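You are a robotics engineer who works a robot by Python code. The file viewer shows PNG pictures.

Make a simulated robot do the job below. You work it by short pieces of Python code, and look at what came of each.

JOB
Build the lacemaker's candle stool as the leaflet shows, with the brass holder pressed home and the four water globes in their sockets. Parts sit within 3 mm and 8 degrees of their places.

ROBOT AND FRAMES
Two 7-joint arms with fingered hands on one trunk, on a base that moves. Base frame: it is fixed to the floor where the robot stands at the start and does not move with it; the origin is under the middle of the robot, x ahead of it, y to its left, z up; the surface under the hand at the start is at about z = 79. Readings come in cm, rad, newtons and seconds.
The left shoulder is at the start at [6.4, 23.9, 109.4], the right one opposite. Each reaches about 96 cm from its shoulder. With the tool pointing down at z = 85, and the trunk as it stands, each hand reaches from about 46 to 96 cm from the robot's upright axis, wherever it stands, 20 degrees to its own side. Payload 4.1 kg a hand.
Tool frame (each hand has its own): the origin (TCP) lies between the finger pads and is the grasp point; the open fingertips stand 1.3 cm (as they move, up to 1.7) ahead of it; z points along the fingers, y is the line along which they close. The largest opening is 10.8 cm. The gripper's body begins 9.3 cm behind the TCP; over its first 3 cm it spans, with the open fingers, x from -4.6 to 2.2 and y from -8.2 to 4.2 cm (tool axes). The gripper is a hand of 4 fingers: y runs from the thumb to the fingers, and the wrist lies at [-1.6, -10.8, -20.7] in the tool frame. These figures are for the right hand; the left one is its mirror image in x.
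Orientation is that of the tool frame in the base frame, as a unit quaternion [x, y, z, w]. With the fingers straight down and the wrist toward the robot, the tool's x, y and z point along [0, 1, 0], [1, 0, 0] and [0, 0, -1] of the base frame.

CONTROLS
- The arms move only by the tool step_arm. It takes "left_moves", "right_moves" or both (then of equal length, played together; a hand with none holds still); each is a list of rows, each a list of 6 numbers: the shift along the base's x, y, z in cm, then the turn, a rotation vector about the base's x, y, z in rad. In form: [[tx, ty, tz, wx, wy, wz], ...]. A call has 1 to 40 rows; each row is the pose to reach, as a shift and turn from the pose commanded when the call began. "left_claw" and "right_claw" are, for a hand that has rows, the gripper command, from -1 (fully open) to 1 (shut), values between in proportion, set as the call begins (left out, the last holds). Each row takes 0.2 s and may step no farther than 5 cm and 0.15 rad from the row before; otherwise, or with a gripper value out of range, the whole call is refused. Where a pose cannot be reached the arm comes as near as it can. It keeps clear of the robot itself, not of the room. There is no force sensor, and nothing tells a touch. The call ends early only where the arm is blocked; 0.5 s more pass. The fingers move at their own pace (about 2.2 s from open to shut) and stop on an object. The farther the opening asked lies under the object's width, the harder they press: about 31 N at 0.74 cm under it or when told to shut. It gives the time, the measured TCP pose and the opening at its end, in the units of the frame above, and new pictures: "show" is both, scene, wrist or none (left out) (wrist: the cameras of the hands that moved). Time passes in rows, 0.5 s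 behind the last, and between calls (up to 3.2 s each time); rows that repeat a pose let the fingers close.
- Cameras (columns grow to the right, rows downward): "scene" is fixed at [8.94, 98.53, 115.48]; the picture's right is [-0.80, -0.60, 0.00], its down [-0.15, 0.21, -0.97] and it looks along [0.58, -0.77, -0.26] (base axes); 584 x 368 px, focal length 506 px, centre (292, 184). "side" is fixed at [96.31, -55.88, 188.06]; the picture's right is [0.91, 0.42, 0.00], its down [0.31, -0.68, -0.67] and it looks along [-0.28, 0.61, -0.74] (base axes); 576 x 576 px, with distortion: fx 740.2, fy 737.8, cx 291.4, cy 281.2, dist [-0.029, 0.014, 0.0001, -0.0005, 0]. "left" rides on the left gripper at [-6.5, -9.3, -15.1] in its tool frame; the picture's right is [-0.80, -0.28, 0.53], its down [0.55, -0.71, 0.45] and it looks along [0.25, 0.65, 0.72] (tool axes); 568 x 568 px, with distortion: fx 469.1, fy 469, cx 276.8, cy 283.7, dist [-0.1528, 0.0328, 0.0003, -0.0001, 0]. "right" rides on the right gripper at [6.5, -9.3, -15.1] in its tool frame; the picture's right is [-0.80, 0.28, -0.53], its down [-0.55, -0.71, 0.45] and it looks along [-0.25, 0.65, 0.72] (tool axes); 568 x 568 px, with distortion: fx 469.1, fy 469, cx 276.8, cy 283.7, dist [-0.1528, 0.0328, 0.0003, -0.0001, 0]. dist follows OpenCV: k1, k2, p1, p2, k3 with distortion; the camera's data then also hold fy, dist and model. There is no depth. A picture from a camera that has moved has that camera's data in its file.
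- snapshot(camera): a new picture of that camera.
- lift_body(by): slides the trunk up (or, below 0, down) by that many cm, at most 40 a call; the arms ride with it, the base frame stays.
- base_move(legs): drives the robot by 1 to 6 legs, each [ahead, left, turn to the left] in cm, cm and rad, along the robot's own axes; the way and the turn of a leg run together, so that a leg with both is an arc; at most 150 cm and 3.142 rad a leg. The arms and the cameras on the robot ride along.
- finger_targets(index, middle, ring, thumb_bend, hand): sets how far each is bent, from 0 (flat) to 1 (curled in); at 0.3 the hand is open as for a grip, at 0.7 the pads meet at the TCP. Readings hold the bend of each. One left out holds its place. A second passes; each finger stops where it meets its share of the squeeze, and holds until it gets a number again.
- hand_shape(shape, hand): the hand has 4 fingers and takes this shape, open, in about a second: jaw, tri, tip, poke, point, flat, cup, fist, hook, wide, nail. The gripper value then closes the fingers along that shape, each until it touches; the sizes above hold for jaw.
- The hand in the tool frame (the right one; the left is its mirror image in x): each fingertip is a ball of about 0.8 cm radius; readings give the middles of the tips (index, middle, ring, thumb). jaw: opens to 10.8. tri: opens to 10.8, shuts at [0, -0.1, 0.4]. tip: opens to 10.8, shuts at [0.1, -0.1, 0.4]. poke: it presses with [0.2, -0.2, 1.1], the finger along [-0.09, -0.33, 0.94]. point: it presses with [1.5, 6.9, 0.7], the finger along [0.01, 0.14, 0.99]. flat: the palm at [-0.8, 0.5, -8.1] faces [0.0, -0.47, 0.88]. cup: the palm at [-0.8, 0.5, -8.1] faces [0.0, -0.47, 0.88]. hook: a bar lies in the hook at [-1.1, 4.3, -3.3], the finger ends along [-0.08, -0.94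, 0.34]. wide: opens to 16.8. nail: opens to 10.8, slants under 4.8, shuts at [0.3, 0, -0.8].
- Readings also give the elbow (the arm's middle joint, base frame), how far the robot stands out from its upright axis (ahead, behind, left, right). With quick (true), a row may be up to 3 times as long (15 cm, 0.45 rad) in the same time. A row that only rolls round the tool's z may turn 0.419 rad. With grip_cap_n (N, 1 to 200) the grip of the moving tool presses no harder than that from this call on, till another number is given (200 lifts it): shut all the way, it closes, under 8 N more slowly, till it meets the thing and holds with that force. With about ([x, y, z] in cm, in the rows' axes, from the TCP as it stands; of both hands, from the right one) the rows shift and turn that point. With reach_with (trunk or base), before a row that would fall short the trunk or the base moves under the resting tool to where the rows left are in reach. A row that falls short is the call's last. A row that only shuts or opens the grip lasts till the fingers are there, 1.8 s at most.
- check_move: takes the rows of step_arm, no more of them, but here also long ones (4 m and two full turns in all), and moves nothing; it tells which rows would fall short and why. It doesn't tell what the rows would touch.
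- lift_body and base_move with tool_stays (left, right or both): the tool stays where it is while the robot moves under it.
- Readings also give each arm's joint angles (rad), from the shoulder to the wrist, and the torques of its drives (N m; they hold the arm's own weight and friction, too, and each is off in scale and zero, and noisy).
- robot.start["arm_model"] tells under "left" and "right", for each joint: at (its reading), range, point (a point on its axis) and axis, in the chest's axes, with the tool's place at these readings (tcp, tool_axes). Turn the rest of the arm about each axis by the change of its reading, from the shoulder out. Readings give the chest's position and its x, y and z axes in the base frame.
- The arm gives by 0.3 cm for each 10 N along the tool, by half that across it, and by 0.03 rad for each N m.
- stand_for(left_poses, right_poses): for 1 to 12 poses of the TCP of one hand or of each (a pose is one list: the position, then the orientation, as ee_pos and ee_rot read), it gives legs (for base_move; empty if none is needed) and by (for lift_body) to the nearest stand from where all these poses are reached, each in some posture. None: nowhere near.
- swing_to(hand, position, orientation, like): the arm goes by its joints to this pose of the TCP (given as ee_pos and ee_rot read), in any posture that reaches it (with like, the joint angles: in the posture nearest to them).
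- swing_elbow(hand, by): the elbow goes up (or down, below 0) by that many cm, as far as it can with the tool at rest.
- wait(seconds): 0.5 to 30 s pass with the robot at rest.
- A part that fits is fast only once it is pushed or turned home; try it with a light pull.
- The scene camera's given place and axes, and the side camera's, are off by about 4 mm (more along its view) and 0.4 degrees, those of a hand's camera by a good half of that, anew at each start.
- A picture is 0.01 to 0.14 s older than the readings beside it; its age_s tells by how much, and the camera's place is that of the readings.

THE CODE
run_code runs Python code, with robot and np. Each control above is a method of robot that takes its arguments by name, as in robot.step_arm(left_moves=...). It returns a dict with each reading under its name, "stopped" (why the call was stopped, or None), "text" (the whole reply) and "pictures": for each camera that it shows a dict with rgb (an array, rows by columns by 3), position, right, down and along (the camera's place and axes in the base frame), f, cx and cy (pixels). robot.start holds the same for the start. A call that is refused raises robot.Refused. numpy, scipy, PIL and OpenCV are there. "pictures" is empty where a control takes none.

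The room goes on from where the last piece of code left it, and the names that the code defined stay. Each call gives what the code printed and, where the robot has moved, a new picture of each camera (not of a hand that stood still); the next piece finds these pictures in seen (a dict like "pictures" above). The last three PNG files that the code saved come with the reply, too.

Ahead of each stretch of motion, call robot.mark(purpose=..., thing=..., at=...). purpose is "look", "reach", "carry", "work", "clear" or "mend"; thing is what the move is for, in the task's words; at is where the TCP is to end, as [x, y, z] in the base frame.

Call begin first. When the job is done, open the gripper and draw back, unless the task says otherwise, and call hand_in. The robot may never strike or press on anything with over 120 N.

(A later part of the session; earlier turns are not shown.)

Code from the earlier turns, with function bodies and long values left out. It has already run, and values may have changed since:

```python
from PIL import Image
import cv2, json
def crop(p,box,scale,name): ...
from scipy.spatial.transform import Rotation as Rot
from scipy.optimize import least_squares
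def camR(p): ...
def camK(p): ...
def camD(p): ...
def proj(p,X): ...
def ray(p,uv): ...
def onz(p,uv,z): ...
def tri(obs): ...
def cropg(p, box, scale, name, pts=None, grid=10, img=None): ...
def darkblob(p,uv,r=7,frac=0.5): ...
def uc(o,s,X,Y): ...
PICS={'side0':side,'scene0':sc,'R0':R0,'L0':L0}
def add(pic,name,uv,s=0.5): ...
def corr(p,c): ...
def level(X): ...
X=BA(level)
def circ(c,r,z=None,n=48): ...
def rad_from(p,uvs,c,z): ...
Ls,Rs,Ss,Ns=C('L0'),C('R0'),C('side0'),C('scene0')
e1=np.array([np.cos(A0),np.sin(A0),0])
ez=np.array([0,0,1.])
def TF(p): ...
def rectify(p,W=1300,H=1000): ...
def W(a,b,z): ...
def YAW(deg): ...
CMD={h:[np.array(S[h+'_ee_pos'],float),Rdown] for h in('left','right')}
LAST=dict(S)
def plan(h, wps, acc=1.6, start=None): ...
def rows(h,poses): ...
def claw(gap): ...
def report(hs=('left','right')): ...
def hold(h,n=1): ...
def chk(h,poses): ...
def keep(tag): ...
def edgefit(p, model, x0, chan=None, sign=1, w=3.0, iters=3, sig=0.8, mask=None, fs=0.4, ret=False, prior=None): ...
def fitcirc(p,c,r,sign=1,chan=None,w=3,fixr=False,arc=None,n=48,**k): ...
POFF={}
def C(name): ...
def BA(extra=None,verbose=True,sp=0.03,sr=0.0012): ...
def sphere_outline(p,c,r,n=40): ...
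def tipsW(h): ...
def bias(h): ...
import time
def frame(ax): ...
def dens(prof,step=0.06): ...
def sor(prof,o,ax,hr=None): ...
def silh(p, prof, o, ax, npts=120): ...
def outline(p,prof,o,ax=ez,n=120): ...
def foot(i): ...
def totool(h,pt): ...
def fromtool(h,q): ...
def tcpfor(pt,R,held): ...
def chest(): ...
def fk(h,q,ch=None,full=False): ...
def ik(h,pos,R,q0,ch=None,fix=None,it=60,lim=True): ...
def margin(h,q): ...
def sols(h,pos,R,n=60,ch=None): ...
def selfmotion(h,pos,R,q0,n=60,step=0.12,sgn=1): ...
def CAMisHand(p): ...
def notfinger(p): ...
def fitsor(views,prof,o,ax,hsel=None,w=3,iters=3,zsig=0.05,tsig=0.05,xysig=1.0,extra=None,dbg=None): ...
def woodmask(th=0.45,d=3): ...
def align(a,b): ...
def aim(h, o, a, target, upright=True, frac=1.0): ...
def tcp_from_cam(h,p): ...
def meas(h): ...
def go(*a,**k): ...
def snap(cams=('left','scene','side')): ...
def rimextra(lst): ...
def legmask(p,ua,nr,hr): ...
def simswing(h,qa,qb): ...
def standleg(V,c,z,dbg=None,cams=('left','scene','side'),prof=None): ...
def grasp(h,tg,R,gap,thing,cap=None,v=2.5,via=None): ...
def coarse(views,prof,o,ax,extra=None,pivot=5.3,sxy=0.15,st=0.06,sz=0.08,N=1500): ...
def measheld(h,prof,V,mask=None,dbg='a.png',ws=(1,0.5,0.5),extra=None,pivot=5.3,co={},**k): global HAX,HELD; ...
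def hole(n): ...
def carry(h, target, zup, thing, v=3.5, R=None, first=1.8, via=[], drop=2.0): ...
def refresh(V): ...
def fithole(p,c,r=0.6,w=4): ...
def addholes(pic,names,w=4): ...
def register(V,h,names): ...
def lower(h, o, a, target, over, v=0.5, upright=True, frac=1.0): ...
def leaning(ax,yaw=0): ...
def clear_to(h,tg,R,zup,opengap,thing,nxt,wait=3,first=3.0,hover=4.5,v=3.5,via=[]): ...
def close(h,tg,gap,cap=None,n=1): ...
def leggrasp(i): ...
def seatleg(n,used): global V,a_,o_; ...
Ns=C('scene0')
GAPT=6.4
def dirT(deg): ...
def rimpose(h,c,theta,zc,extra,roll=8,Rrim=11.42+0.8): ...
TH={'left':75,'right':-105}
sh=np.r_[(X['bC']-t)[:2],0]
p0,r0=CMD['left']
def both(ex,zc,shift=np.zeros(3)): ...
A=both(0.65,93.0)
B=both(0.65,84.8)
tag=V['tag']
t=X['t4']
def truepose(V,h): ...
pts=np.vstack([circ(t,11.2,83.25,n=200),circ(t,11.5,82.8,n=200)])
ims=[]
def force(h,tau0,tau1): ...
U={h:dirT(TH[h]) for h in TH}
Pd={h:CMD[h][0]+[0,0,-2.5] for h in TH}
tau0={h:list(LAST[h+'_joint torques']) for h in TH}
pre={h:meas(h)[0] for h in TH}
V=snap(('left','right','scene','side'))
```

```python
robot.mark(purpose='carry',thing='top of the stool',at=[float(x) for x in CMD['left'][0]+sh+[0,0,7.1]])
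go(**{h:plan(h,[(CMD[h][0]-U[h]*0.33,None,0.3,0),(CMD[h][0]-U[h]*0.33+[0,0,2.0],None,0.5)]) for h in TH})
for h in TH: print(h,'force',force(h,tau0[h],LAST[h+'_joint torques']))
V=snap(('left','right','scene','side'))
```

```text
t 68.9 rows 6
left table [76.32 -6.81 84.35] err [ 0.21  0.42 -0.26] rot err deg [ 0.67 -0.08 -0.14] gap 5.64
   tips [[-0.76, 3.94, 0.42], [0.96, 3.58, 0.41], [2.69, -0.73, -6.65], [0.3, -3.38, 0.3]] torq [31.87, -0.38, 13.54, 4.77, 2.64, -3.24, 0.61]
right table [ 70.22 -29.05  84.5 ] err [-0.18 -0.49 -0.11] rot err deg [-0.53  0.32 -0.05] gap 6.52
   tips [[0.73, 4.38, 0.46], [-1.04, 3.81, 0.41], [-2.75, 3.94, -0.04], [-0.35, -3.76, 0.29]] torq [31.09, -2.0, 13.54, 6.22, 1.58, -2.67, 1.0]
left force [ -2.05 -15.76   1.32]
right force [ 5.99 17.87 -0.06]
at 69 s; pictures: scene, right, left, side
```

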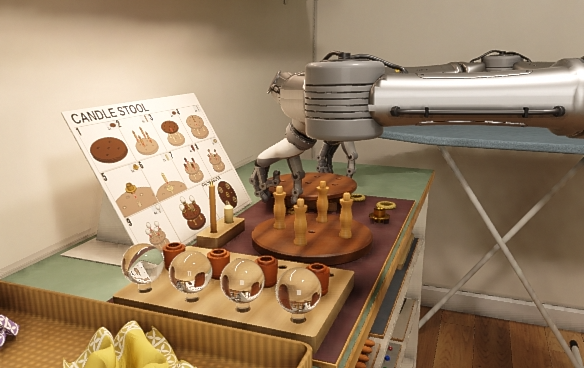

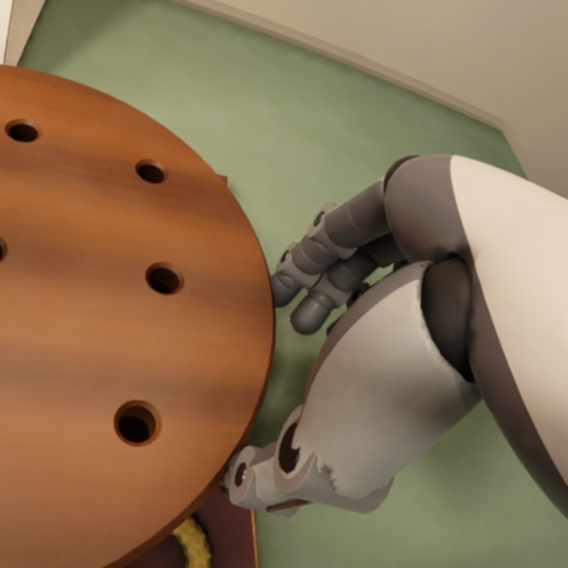

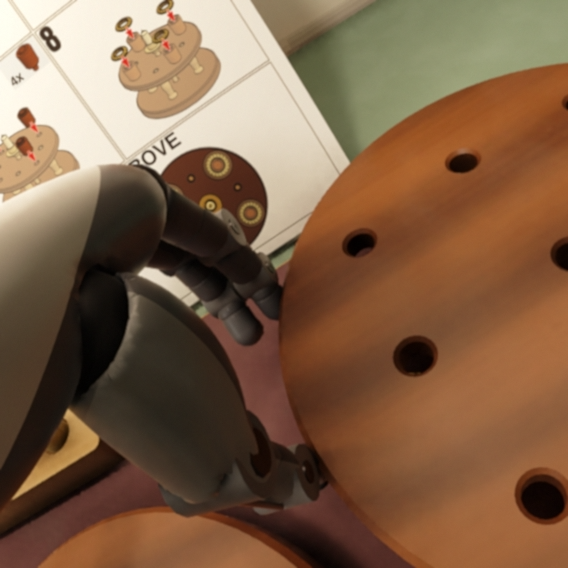

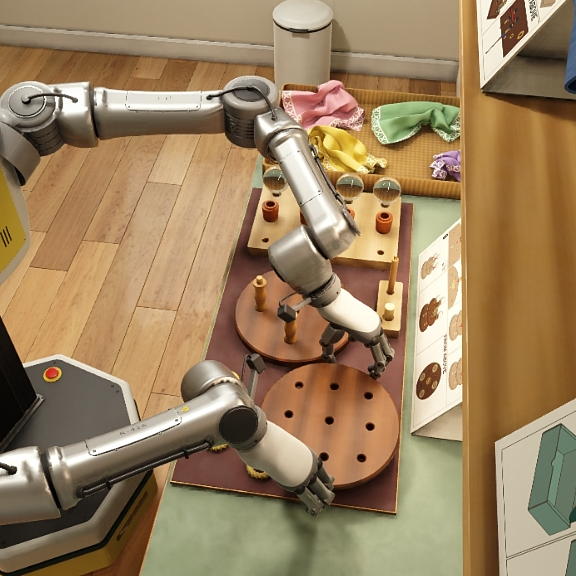

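```python
TN=[f't{i}' for i in range(9)]
print({n:(round(float(np.linalg.norm((X[n]-X['t4'])[:2])),2),round(float(np.degrees(np.arctan2(*TF(X[n]-X['t4'])[[1,0]]))),2)) for n in TN if n!='t4'})
print({n:(round(float(np.linalg.norm((X[n]-X['bC'])[:2])),2),round(float(np.degrees(np.arctan2(*TF(X[n]-X['bC'])[[1,0]]))),2)) for n in ['bF','bL','bN','bR']})
TM={'t4':np.zeros(3)}
for n,a,r_ in[('t5',0,6.6),('t2',45,8.2),('t1',90,6.6),('t0',135,8.2),('t3',180,6.6),('t6',225,8.2),('t7',270,6.6),('t8',315,8.2)]: TM[n]=r_*dirT(a)
DISC=[X['t4'].copy(),Rot.identity()]
def discpose(V,c0,R0,cams=('left','right','side'),skip=(),dbg=None,verbose=True):
    c,R=np.array(c0,float),R0
    for it in range(2):
        obs=[]
        for cam in cams:
            p=V[cam];h_,w_=p['rgb'].shape[:2]
            for n in TN:
                if (cam,n) in skip: continue
                q=c+R.apply(TM[n]);u=proj(p,q)[0];m=1.0*p['f']/np.linalg.norm(q-p['position'])
                if u.min()<m*0.8 or u[0]>w_-m*0.8 or u[1]>h_-m*0.8: continue
                try: cc,r_,rms=fithole(p,q)
                except Exception: continue
                if 0.5<r_<0.76 and rms<0.35: obs.append((cam,n,proj(p,cc)[0],r_,0.25 if cam=='side' else 0.7))
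        hc=[k for k in cams if k in('left','right')]
        def f(x):
            RR=Rot.from_rotvec(x[3:6])*R;PP={k:V[k] for k in cams}
            for i,k in enumerate(hc): PP[k]=corr(V[k],x[6+6*i:12+6*i])
            return np.r_[np.concatenate([(proj(PP[cam],c+x[:3]+RR.apply(TM[n]))[0]-u)/s for cam,n,u,_,s in obs]),x[6:]/np.tile([.07]*3+[.0015]*3,len(hc)),x[:6]/[1,1,1,.1,.1,.1]]
        r=least_squares(f,np.zeros(6+6*len(hc)),loss='soft_l1',f_scale=1.5);c=c+r.x[:3];R=Rot.from_rotvec(r.x[3:6])*R
    if verbose:
        print('disc',TF(c),'rot deg',np.degrees(TF(R.as_rotvec())),'rms',np.sqrt(np.mean(r.fun**2)).round(2),'cam offs',r.x[6:].reshape(-1,6)[:,:3].round(2).tolist())
        print('  ',[(a[0],b,round(float(d),2)) for a,b,_,d,_ in obs])
    if dbg:
        ims=[]
        for cam in cams:
            p=V[cam];u=proj(p,np.vstack([c+R.apply(TM[n]+circ([0,0,0],0.6,n=14)) for n in TN]+[c+R.apply(circ([0,0,-0.35],11.5,n=150))]))
            if cam in('side','scene'):
                cc=proj(p,c)[0].astype(int);ims.append(cv2.resize(cropg(p,(cc[0]-90,cc[1]-90,cc[0]+90,cc[1]+90),4,None,u,grid=0),(700,700)))
            else: ims.append(cv2.resize(cropg(p,(0,0,568,568),1.25,None,u,grid=0),(700,700)))
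        Image.fromarray(np.hstack(ims)).save(dbg)
    return c,R
V0={'left':C('L28'),'right':C('R28'),'side':C('side28')}
c,R=discpose(V0,X['t4'],Rot.identity())
c,R=discpose(V,X['t4']+[0,0,1.8],Rot.from_euler('z',2,degrees=True),dbg='a.png')
```

```text
{'t0': (8.22, 134.9), 't1': (6.6, 89.62), 't2': (8.19, 45.02), 't3': (6.61, 179.74), 't5': (6.59, -0.15), 't6': (8.17, -135.01), 't7': (6.6, -90.06), 't8': (8.2, -45.19)}
{'bF': (6.61, -0.05), 'bL': (6.59, 90.02), 'bN': (6.6, 179.8), 'bR': (6.59, -89.95)}
disc [ 73.24 -17.99  83.19] rot deg [-0.43  0.36 -0.16] rms 1.92 cam offs [[-0.11, -0.03, 0.02], [0.03, 0.06, -0.04]]
   [('l', 't1', 0.61), ('l', 't2', 0.61), ('l', 't5', 0.59), ('r', 't6', 0.6), ('r', 't7', 0.6), ('r', 't8', 0.58), ('s', 't0', 0.68), ('s', 't1', 0.67), ('s', 't2', 0.68), ('s', 't3', 0.68), ('s', 't4', 0.7), ('s', 't5', 0.69), ('s', 't6', 0.7), ('s', 't7', 0.71), ('s', 't8', 0.7)]
disc [ 73.72 -18.21  84.94] rot deg [-0.16  1.98 -0.84] rms 2.26 cam offs [[-0.07, 0.03, 0.0], [0.07, 0.08, -0.04]]
   [('l', 't0', 0.61), ('l', 't1', 0.6), ('l', 't2', 0.61), ('r', 't5', 0.56), ('r', 't6', 0.6), ('r', 't7', 0.59), ('s', 't0', 0.65), ('s', 't1', 0.69), ('s', 't2', 0.69), ('s', 't3', 0.68), ('s', 't4', 0.7), ('s', 't5', 0.68), ('s', 't6', 0.75), ('s', 't7', 0.71), ('s', 't8', 0.69)]
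at 69 s; pictures: none, as the robot has not moved
```

```python
import os;print(os.getcwd(),os.path.getmtime('a.png'),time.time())
for cam in('left','right','side'):
    p=V[cam]
    for n in TN:
        q=c+R.apply(TM[n]);u=proj(p,q)[0]
        if u.min()<10 or u.max()>560: continue
        try: cc,r_,rms=fithole(p,q);print(cam,n,TF(cc-q),round(r_,2),round(rms,2))
        except Exception: pass
c,R=discpose(V,c,R,dbg='d1.png')
```

```text
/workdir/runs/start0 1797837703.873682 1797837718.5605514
left t0 [-0.01 -0.08  0.  ] 0.61 0.1
left t1 [ 0.06 -0.02  0.  ] 0.7 0.22
left t2 [-0.02 -0.07  0.  ] 0.61 0.09
left t5 [-0.03 -0.05  0.  ] 0.58 0.35
right t5 [0.09 0.06 0.  ] 0.57 0.31
right t6 [0.12 0.07 0.  ] 0.59 0.1
right t7 [0.08 0.09 0.  ] 0.59 0.17
right t8 [0.09 0.07 0.  ] 0.57 0.37
side t0 [-0.03 -0.    0.  ] 0.65 0.09
side t1 [ 0.02 -0.02  0.  ] 0.69 0.11
side t2 [0.01 0.05 0.  ] 0.69 0.04
side t3 [-0.   -0.05  0.  ] 0.68 0.09
side t4 [ 0.02 -0.03  0.  ] 0.7 0.08
side t5 [0.01 0.02 0.  ] 0.68 0.1
side t6 [-0.47  0.43  0.  ] 0.75 0.03
side t7 [ 0.02 -0.01  0.  ] 0.71 0.09
side t8 [-0.   -0.01  0.  ] 0.69 0.05
disc [ 73.72 -18.21  84.94] rot deg [-0.16  1.97 -0.84] rms 2.26 cam offs [[-0.07, 0.03, 0.0], [0.07, 0.08, -0.05]]
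   [('l', 't0', 0.6), ('l', 't1', 0.6), ('l', 't2', 0.61), ('r', 't5', 0.57), ('r', 't6', 0.59), ('r', 't7', 0.59), ('s', 't0', 0.65), ('s', 't1', 0.69), ('s', 't2', 0.69), ('s', 't3', 0.68), ('s', 't4', 0.7), ('s', 't5', 0.68), ('s', 't6', 0.75), ('s', 't7', 0.71), ('s', 't8', 0.69)]
at 69 s; pictures: none, as the robot has not moved
```

```python
def movedisc(c,R,wps,acc=0.5):
    ps=plan('left',wps,acc=acc,start=(c,R));out={}
    for h in TH:
        p0,r0=CMD[h];out[h]=[(p+(r*R.inv()).apply(p0-c),r*R.inv()*r0) for p,r in ps]
    return out
I=Rot.identity();bc=np.array([*X['bC'][:2],0])
mv=movedisc(c,R,[(np.array([c[0],c[1],93.5]),I,1.3,2.0),(bc+[0,0,93.5],I,1.5,1.0),(bc+[0,0,92.5],I,0.6)])
print(len(mv['left']))
go(**mv)
for h in TH: print(h,'force',force(h,tau0[h],LAST[h+'_joint torques']))
V=snap(('left','right','scene','side'))
```

```text
26
t 74.6 rows 26
left table [67.2  17.5  92.11] err [ 0.19  0.47 -0.16] rot err deg [0.61 0.24 0.37] gap 6.34
   tips [[-0.72, 4.15, 0.35], [1.05, 3.97, 0.37], [2.75, -0.72, -6.22], [0.37, -3.96, 0.27]] torq [19.62, 4.19, 12.36, 3.54, 2.99, -3.22, 0.43]
right table [61.37 -4.77 92.12] err [-0.24 -0.39  0.1 ] rot err deg [-0.28  0.15  0.11] gap 6.19
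   tips [[0.7, 4.31, 0.41], [-1.07, 3.57, 0.39], [-2.67, 3.36, 0.0], [-0.41, -3.66, 0.31]] torq [27.62, 2.1, 13.38, 0.59, -0.11, -2.55, 0.92]
left force [-0.83 -9.07 -8.56]
right force [ 7.97 16.68 -3.64]
at 75 s; pictures: scene, right, left, side
```

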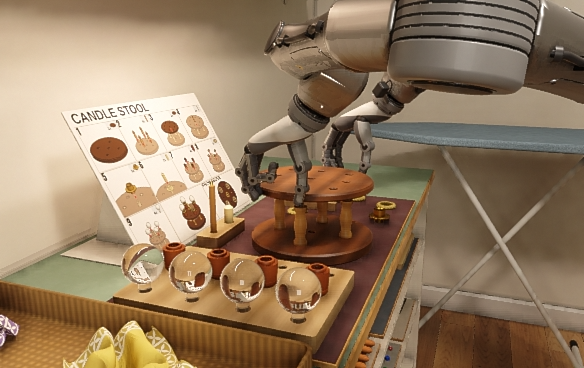

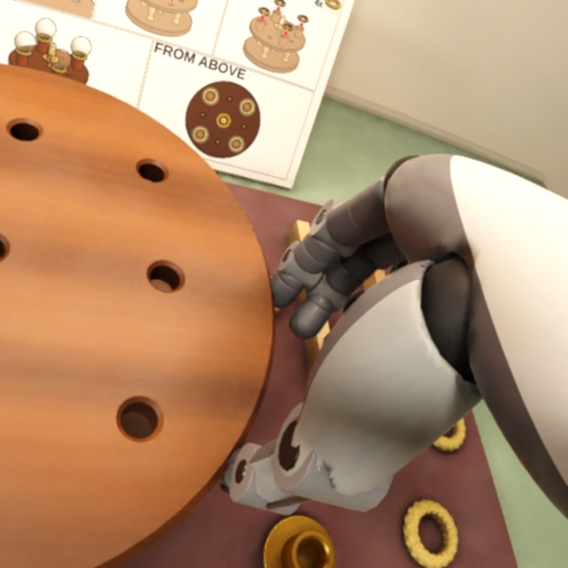

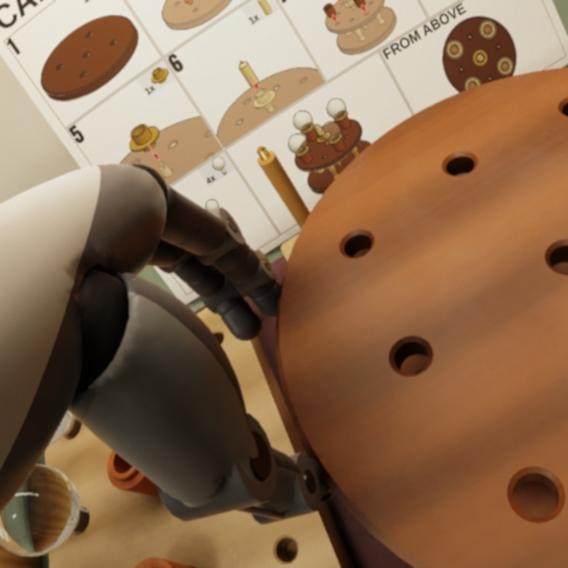

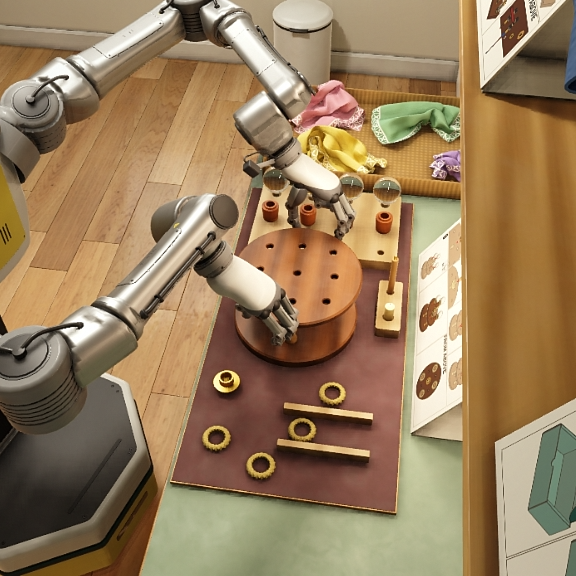

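```python
VT=V
V27={'scene':C('scene27'),'side':C('side27')}
PIN={}
for n in ['bL','bR','bN','bF']:
    print(n,TF(X[n]));o,a=standleg(V27,X[n],82.03,cams=('scene','side') if n!='bF' else ('scene',));PIN[n]=o
# top face rim of holes: fit the chamfer's outer edge too
c,R=discpose(V,bc+[0,0,92.5],I,skip=[('side','t6')])
ims=[]
for cam,ns in(('left',['t0','t1','t2','t5']),('right',['t6','t7','t8','t5'])):
    row=[]
    for n in ns:
        q=c+R.apply(TM[n]);u=proj(V[cam],q)[0].astype(int)
        row.append(cropg(V[cam],(u[0]-35,u[1]-35,u[0]+35,u[1]+35),5,None,proj(V[cam],np.vstack([q+R.apply(circ([0,0,0],0.6,n=24)),q+R.apply(circ([0,0,0.08],0.78,n=24))])),grid=0))
    ims.append(np.hstack(row))
Image.fromarray(np.vstack(ims)).save('a.png')
u=np.vstack([c+R.apply(TM[n]+circ([0,0,0],0.65,n=10)) for n in TN]+[c+R.apply(circ([0,0,-0.35],11.5,n=150))])
cropg(V['side'],(225,215,375,370),7,'b.png',proj(V['side'],u));
cropg(V['scene'],(235,150,390,270),8,'c.png',proj(V['scene'],u));
```

```text
bL [64.77 12.6  81.95]
fit: origin [64.86 12.5  82.06] shift [ 0.09 -0.1   0.03] tilt deg [ 0.1  -0.02] med res 0.15 n [136, 85]
bR [64.78 -0.57 81.95]
fit: origin [64.83 -0.68 82.07] shift [ 0.05 -0.1   0.04] tilt deg [-0.19  0.05] med res 0.15 n [137, 114]
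bN [58.18  6.04 81.96]
fit: origin [58.22  5.97 82.04] shift [ 0.05 -0.07  0.01] tilt deg [-0.23  0.95] med res 0.1 n [138, 123]
bF [71.39  6.01 81.96]
fit: origin [71.55  5.66 82.03] shift [ 0.16 -0.35 -0.  ] tilt deg [0.04 0.04] med res 0.16 n [134]
disc [65.01  6.2  92.46] rot deg [ 0.76 -0.06  0.36] rms 0.74 cam offs [[-0.14, -0.06, 0.09], [0.0, -0.0, 0.02]]
   [('l', 't0', 0.6), ('l', 't1', 0.61), ('l', 't2', 0.58), ('l', 't5', 0.57), ('r', 't5', 0.57), ('r', 't6', 0.6), ('r', 't7', 0.6), ('r', 't8', 0.57), ('s', 't0', 0.59), ('s', 't1', 0.57), ('s', 't2', 0.59), ('s', 't3', 0.5), ('s', 't4', 0.63), ('s', 't5', 0.61), ('s', 't7', 0.54), ('s', 't8', 0.65)]
at 75 s; pictures: a.png, b.png, c.png
```

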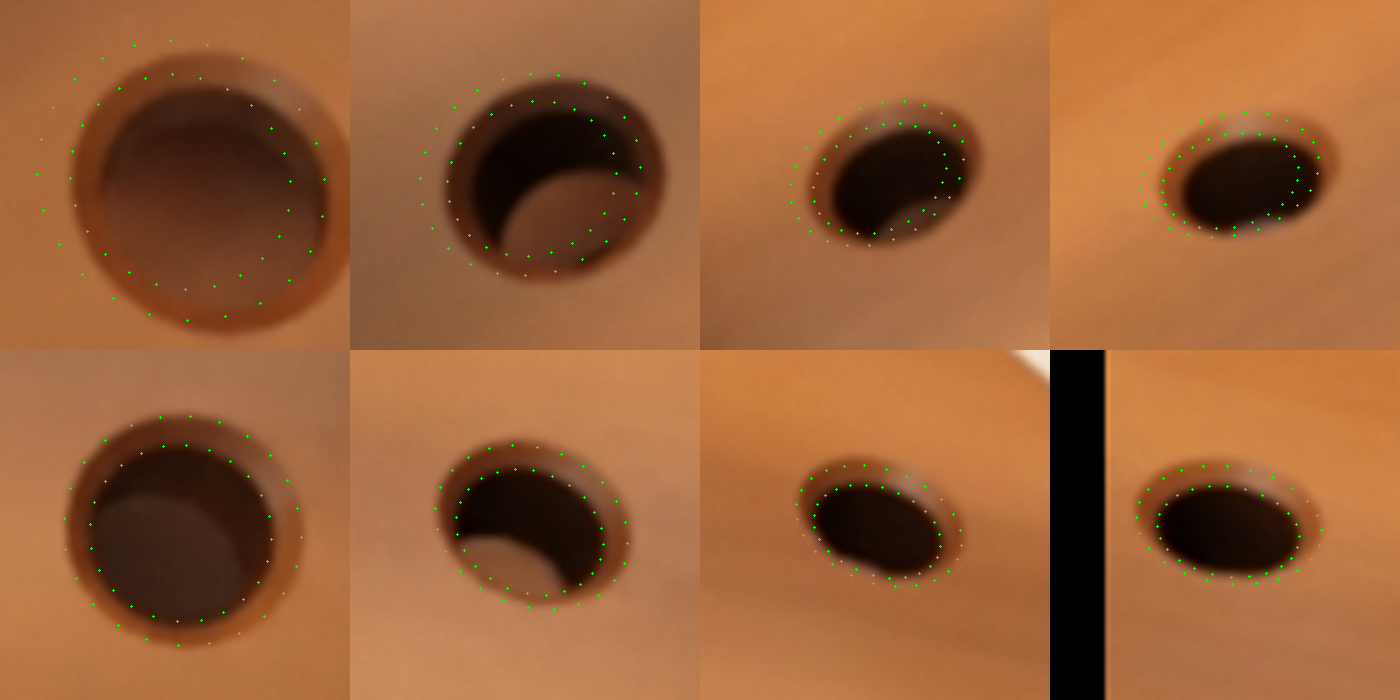

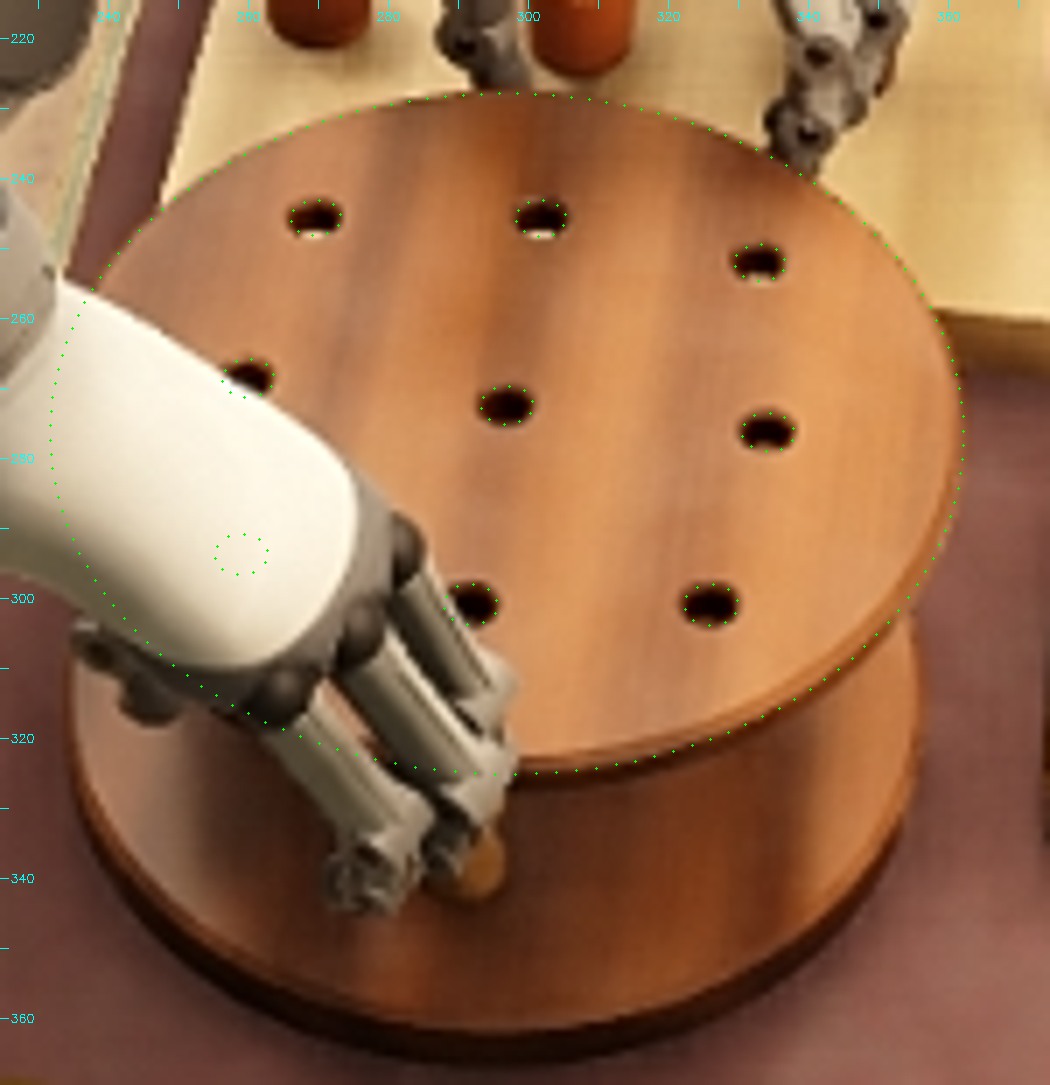

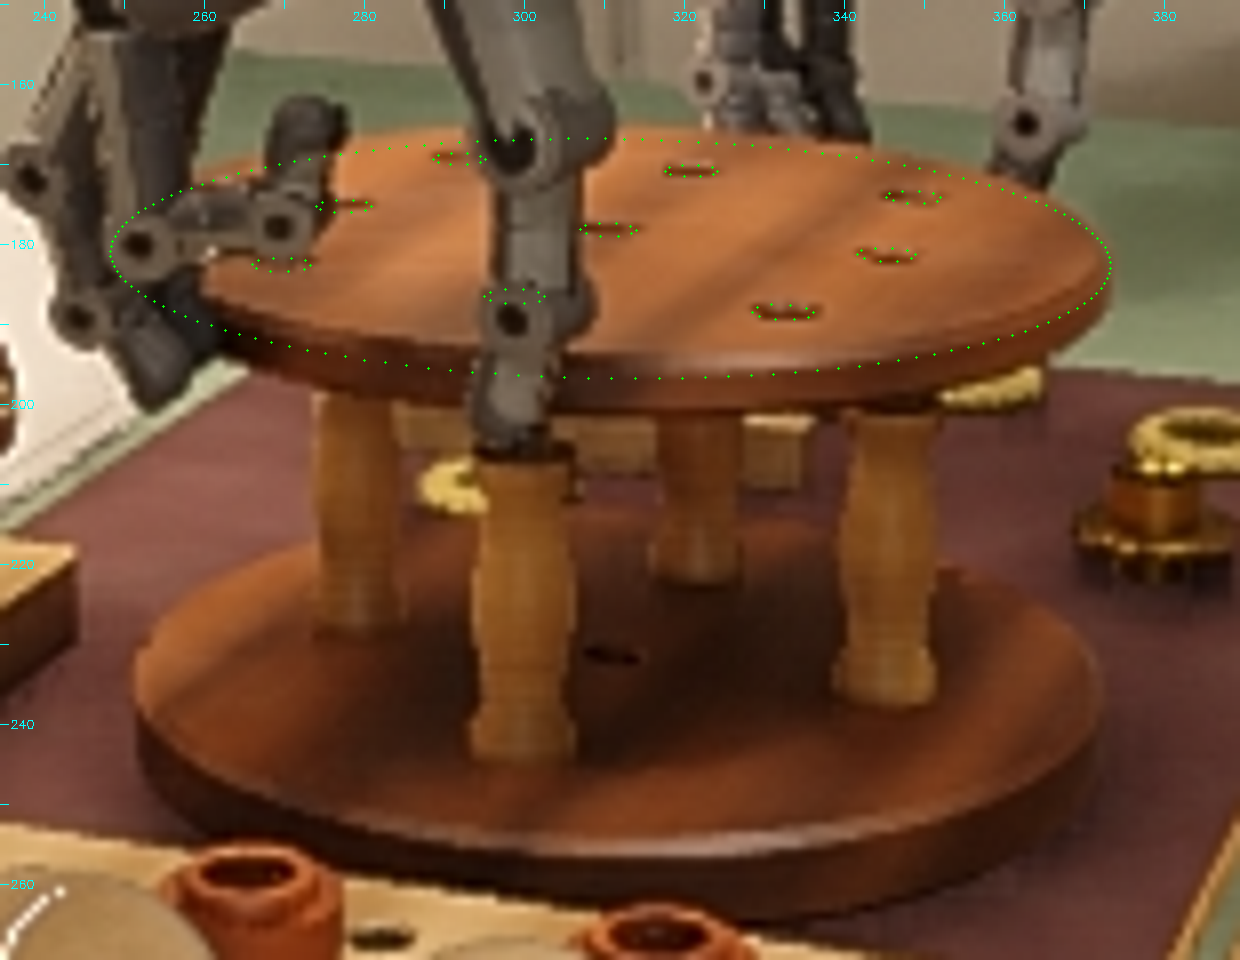

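```python
TGT=W(64.81,5.97,0)
go(**movedisc(c,R,[(TGT+[0,0,91.85],I,0.35)]),quiet=True)
V=snap(('left','right','scene','side'))
SK=[('side','t6'),('side','t3'),('side','t7')]
c,R=discpose(V,TGT+[0,0,91.85],I,skip=SK)
c2,R2=discpose(V,c,R,cams=('left','right'))
def rimfit(V,c,R):
    # outline of the top in the two fixed cameras
    prof=[(-1.15,11.5),(-0.35,11.5),(0.08,11.2)]
    m=lambda p,ua,nr,hr: ((ua[:,0]>300) if p['f']>600 else ((ua[:,0]>345)|((ua[:,1]>185)&(ua[:,0]>308))|((ua[:,0]>280)&(ua[:,0]<292))))
    return fitsor([(V['scene'],m,1),(V['side'],lambda p,ua,nr,hr:(ua[:,0]>300)|(ua[:,1]<250),1)],prof,c,R.apply(ez),w=3,zsig=0.1,tsig=0.005,dbg='a.png')
rimfit(V,c,R);
```

```text
disc [64.73  5.94 91.82] rot deg [-0.15  0.12  0.16] rms 0.46 cam offs [[-0.03, 0.03, 0.02], [0.15, 0.11, 0.03]]
   [('l', 't0', 0.61), ('l', 't1', 0.61), ('l', 't2', 0.59), ('l', 't5', 0.58), ('r', 't5', 0.56), ('r', 't6', 0.6), ('r', 't7', 0.6), ('r', 't8', 0.57), ('s', 't0', 0.61), ('s', 't1', 0.6), ('s', 't2', 0.6), ('s', 't4', 0.64), ('s', 't5', 0.61), ('s', 't8', 0.63)]
disc [64.79  6.   91.83] rot deg [-0.14 -0.05  0.19] rms 0.42 cam offs [[-0.11, 0.01, 0.04], [0.1, 0.05, 0.01]]
   [('l', 't0', 0.61), ('l', 't1', 0.61), ('l', 't2', 0.59), ('l', 't5', 0.58), ('r', 't5', 0.56), ('r', 't6', 0.6), ('r', 't7', 0.6), ('r', 't8', 0.57)]
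fit: origin [64.76  6.03 91.81] shift [ 0.03  0.09 -0.01] tilt deg [0.15 0.17] med res 0.25 n [65, 74]
at 75 s; pictures: scene, right, left, side, a.png
```

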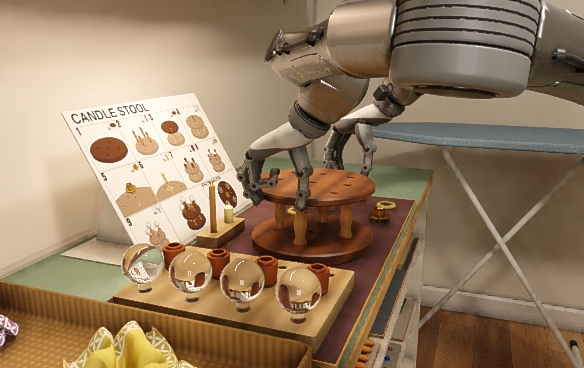

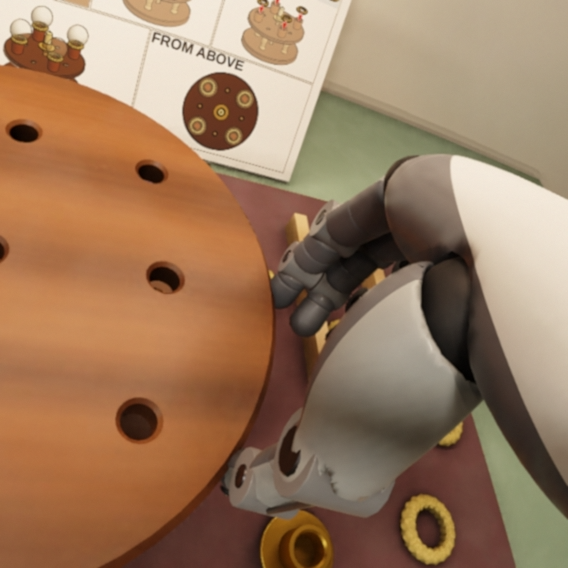

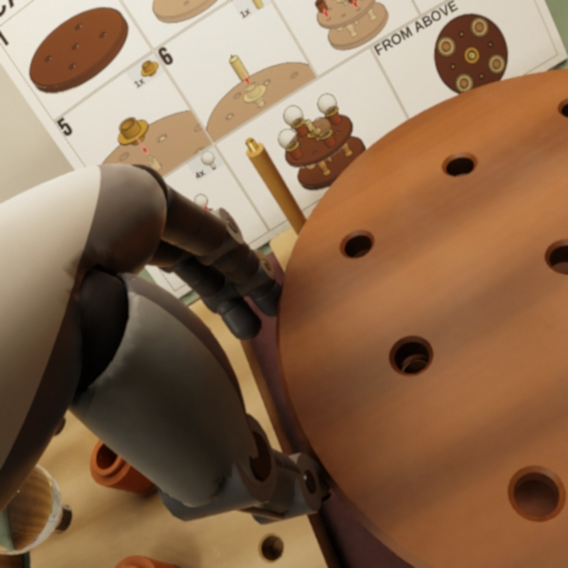

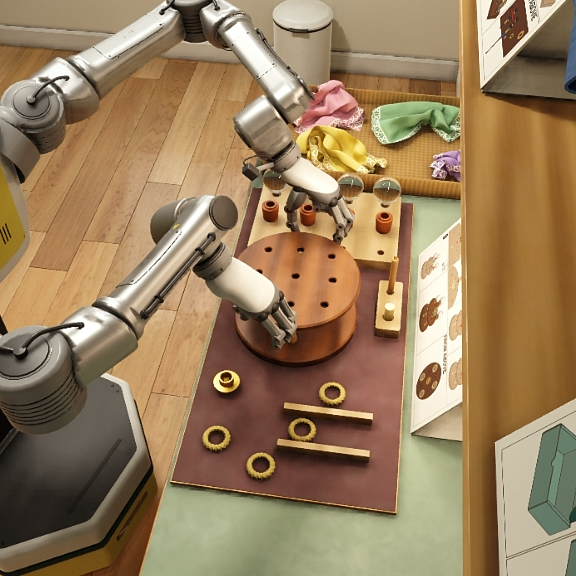

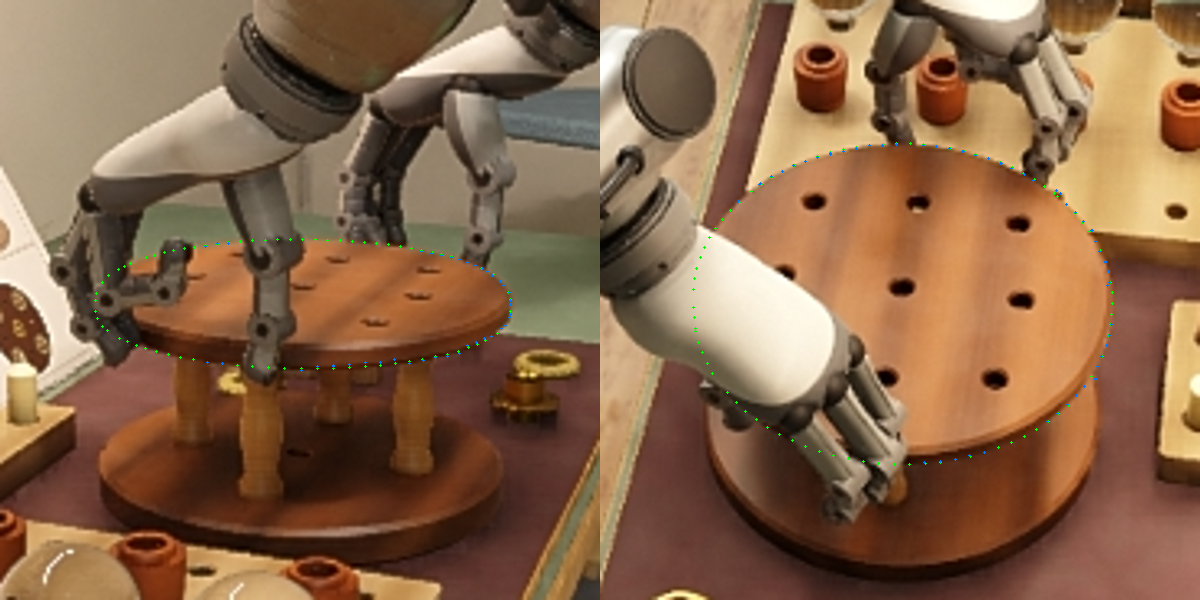

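```python
cc=W(64.76,5.99,91.82)
go(**movedisc(cc,I,[(W(64.80,5.98,91.6),I,0.25,0.05),(W(64.80,5.98,90.25),I,0.3)]))
V=snap(('left','right','scene','side'))
o,a=rimfit(V,W(64.8,5.98,90.3),I)
a_=cropg(V['left'],(370,315,450,395),6,None,grid=0);b_=cropg(V['right'],(125,237,205,317),6,None,grid=0);c_=cropg(V['side'],(255,235,355,335),4.8,None,grid=0)
Image.fromarray(np.hstack([a_,b_,c_])).save('b.png')
```

```text
t 77.1 rows 6
left table [67.   17.13 89.93] err [ 0.1   0.36 -0.01] rot err deg [0.13 0.14 0.32] gap 6.37
   tips [[-0.72, 4.15, 0.35], [1.05, 3.97, 0.37], [2.75, -0.72, -6.22], [0.37, -3.96, 0.27]] torq [19.25, 4.33, 11.74, 3.35, 2.74, -3.19, 0.46]
right table [61.27 -4.9  90.06] err [-0.11 -0.29  0.07] rot err deg [-0.37  0.36  0.05] gap 6.45
   tips [[0.7, 4.31, 0.41], [-1.01, 3.85, 0.44], [-2.76, 3.9, -0.03], [-0.4, -3.9, 0.16]] torq [26.78, 0.26, 12.44, 1.27, 0.03, -2.42, 0.66]
fit: origin [64.74  6.05 90.34] shift [-0.06  0.07  0.04] tilt deg [0.   0.02] med res 0.18 n [67, 76]
at 77 s; pictures: scene, right, left, side, a.png, b.png
```

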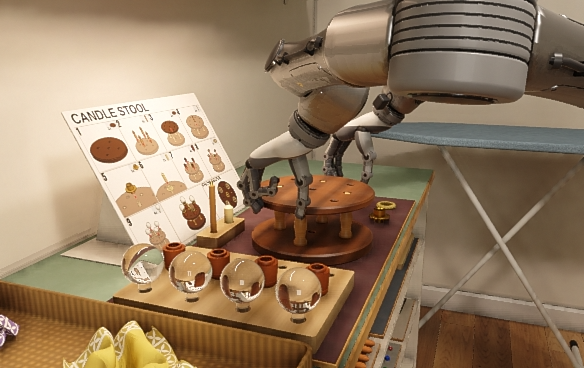

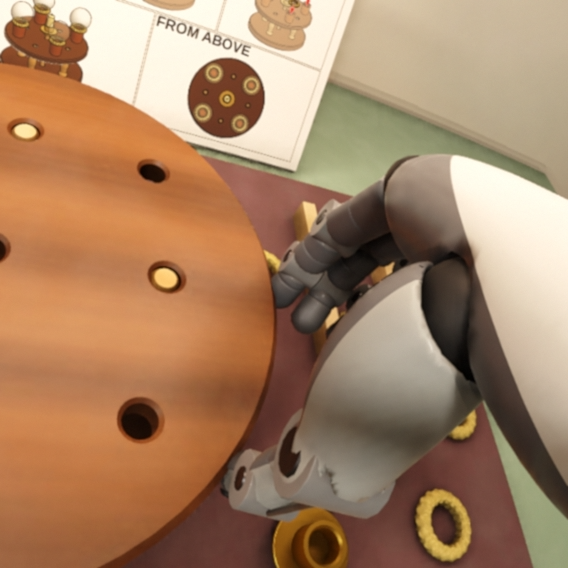

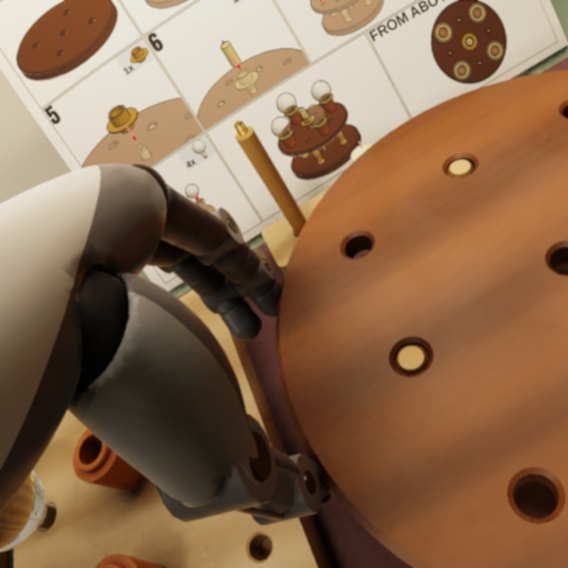

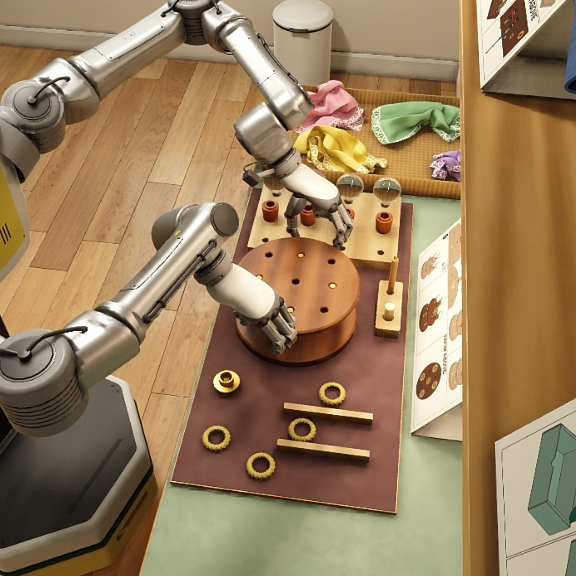

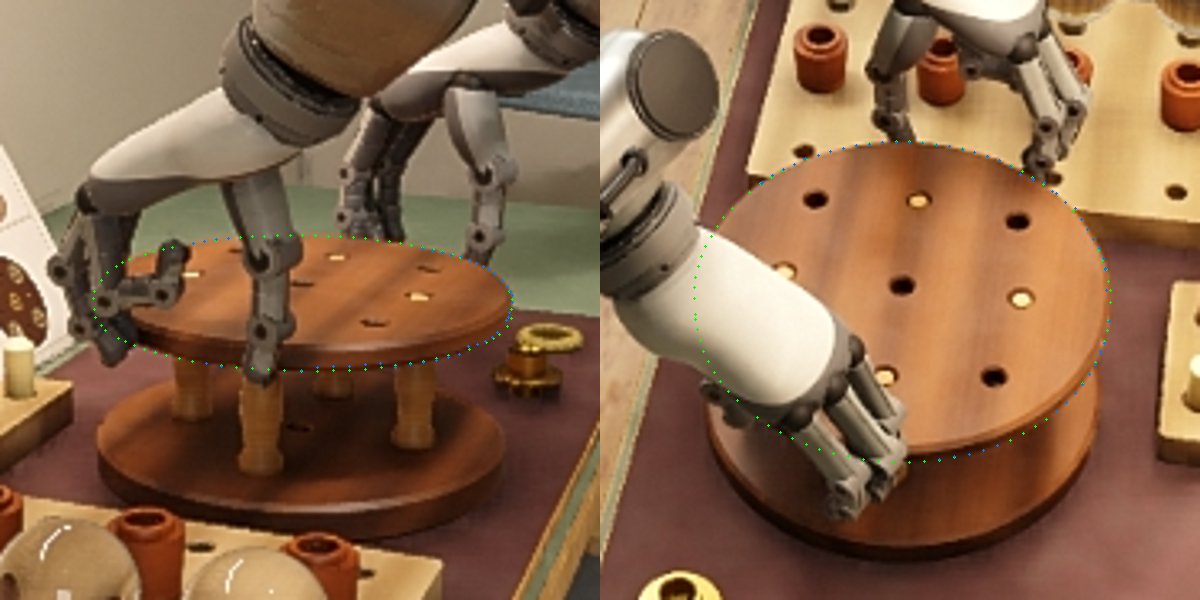

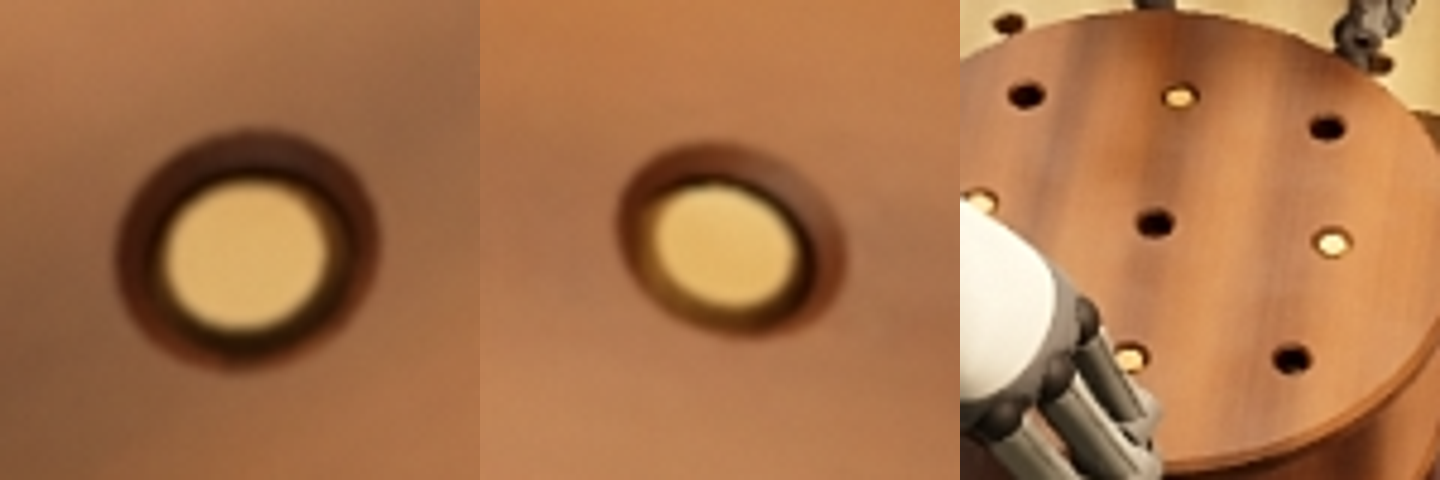

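```python
Vseat=V
print('shelf', [TF(Ns['position']+ray(Ns,(283,5))[0]*(a-Ns['position']@e1)/(ray(Ns,(283,5))[0]@e1)) for a in (87,100,108)])
ROD=[(-11.2,0.42),(-11.0,0.55),(0,0.55),(0,0.24),(0.8,0.24),(0.9,0.18)]
views=[(C('L11'),None,1),(C('L1'),None,1),(V['left'],None,1),(V['scene'],None,0.5),(V['side'],None,0.5)]
oR,aR=fitsor(views,ROD,X['rodsh'],ez,hsel=lambda h:h>-6,w=4,zsig=0.2)
ims=[]
for p,box,s in((C('L11'),(165,130,225,190),10),(V['left'],(225,110,285,170),10),(Ns,(195,175,225,205),20)):
    ims.append(cropg(p,box,s,None,outline(p,ROD,oR,aR,400),grid=0))
Image.fromarray(np.hstack(ims)).save('a.png')
HOL=[(0,0.9),(1.0,0.9),(1.0,2.3),(1.3,2.3),(1.3,1.2),(2.7,1.2)]
oH=np.array([*X['holtop'][:2],79.78]);ims=[]
for p,s in((Ns,15),(C('side0'),15),(Rs,7)):
    u=proj(p,oH+[0,0,1.3])[0].astype(int);hw=int(300/s)
    g=(255*(p['rgb']/255.)**0.6).astype(np.uint8)
    ims.append(cv2.resize(cropg(p,(u[0]-hw,u[1]-hw,u[0]+hw,u[1]+hw),s,None,outline(p,HOL,oH,ez,70),grid=0,img=g),(600,600)))
Image.fromarray(np.hstack(ims)).save('b.png')
print(TF(X['holtop']),TF(X['holdish']),TF(X['ring0']))
robot.mark(purpose='clear',thing='top of the stool',at=[float(x) for x in CMD['left'][0]+U['left']*2+[0,0,4]])
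go(**{h:plan(h,[(CMD[h][0]+U[h]*1.1,None,0.4,0),(CMD[h][0]+U[h]*1.9,None,1.0,0.6),(CMD[h][0]+U[h]*2.0+[0,0,4.5],None,2.0)]) for h in TH},quiet=True);
```

```text
shelf [array([ 87.  , -36.25, 126.58]), array([100.  , -69.47, 129.44]), array([108.  , -89.92, 131.19])]
fit: origin [81.97 13.19 91.32] shift [-0.04  0.   -0.01] tilt deg [0.19 0.03] med res 0.29 n [84, 83, 82, 79, 73]
[ 55.07 -10.66  82.52] [ 55.09 -10.77  81.09] [ 55.52 -21.48  80.28]
at 79 s; pictures: scene, right, left, side, a.png, b.png
```

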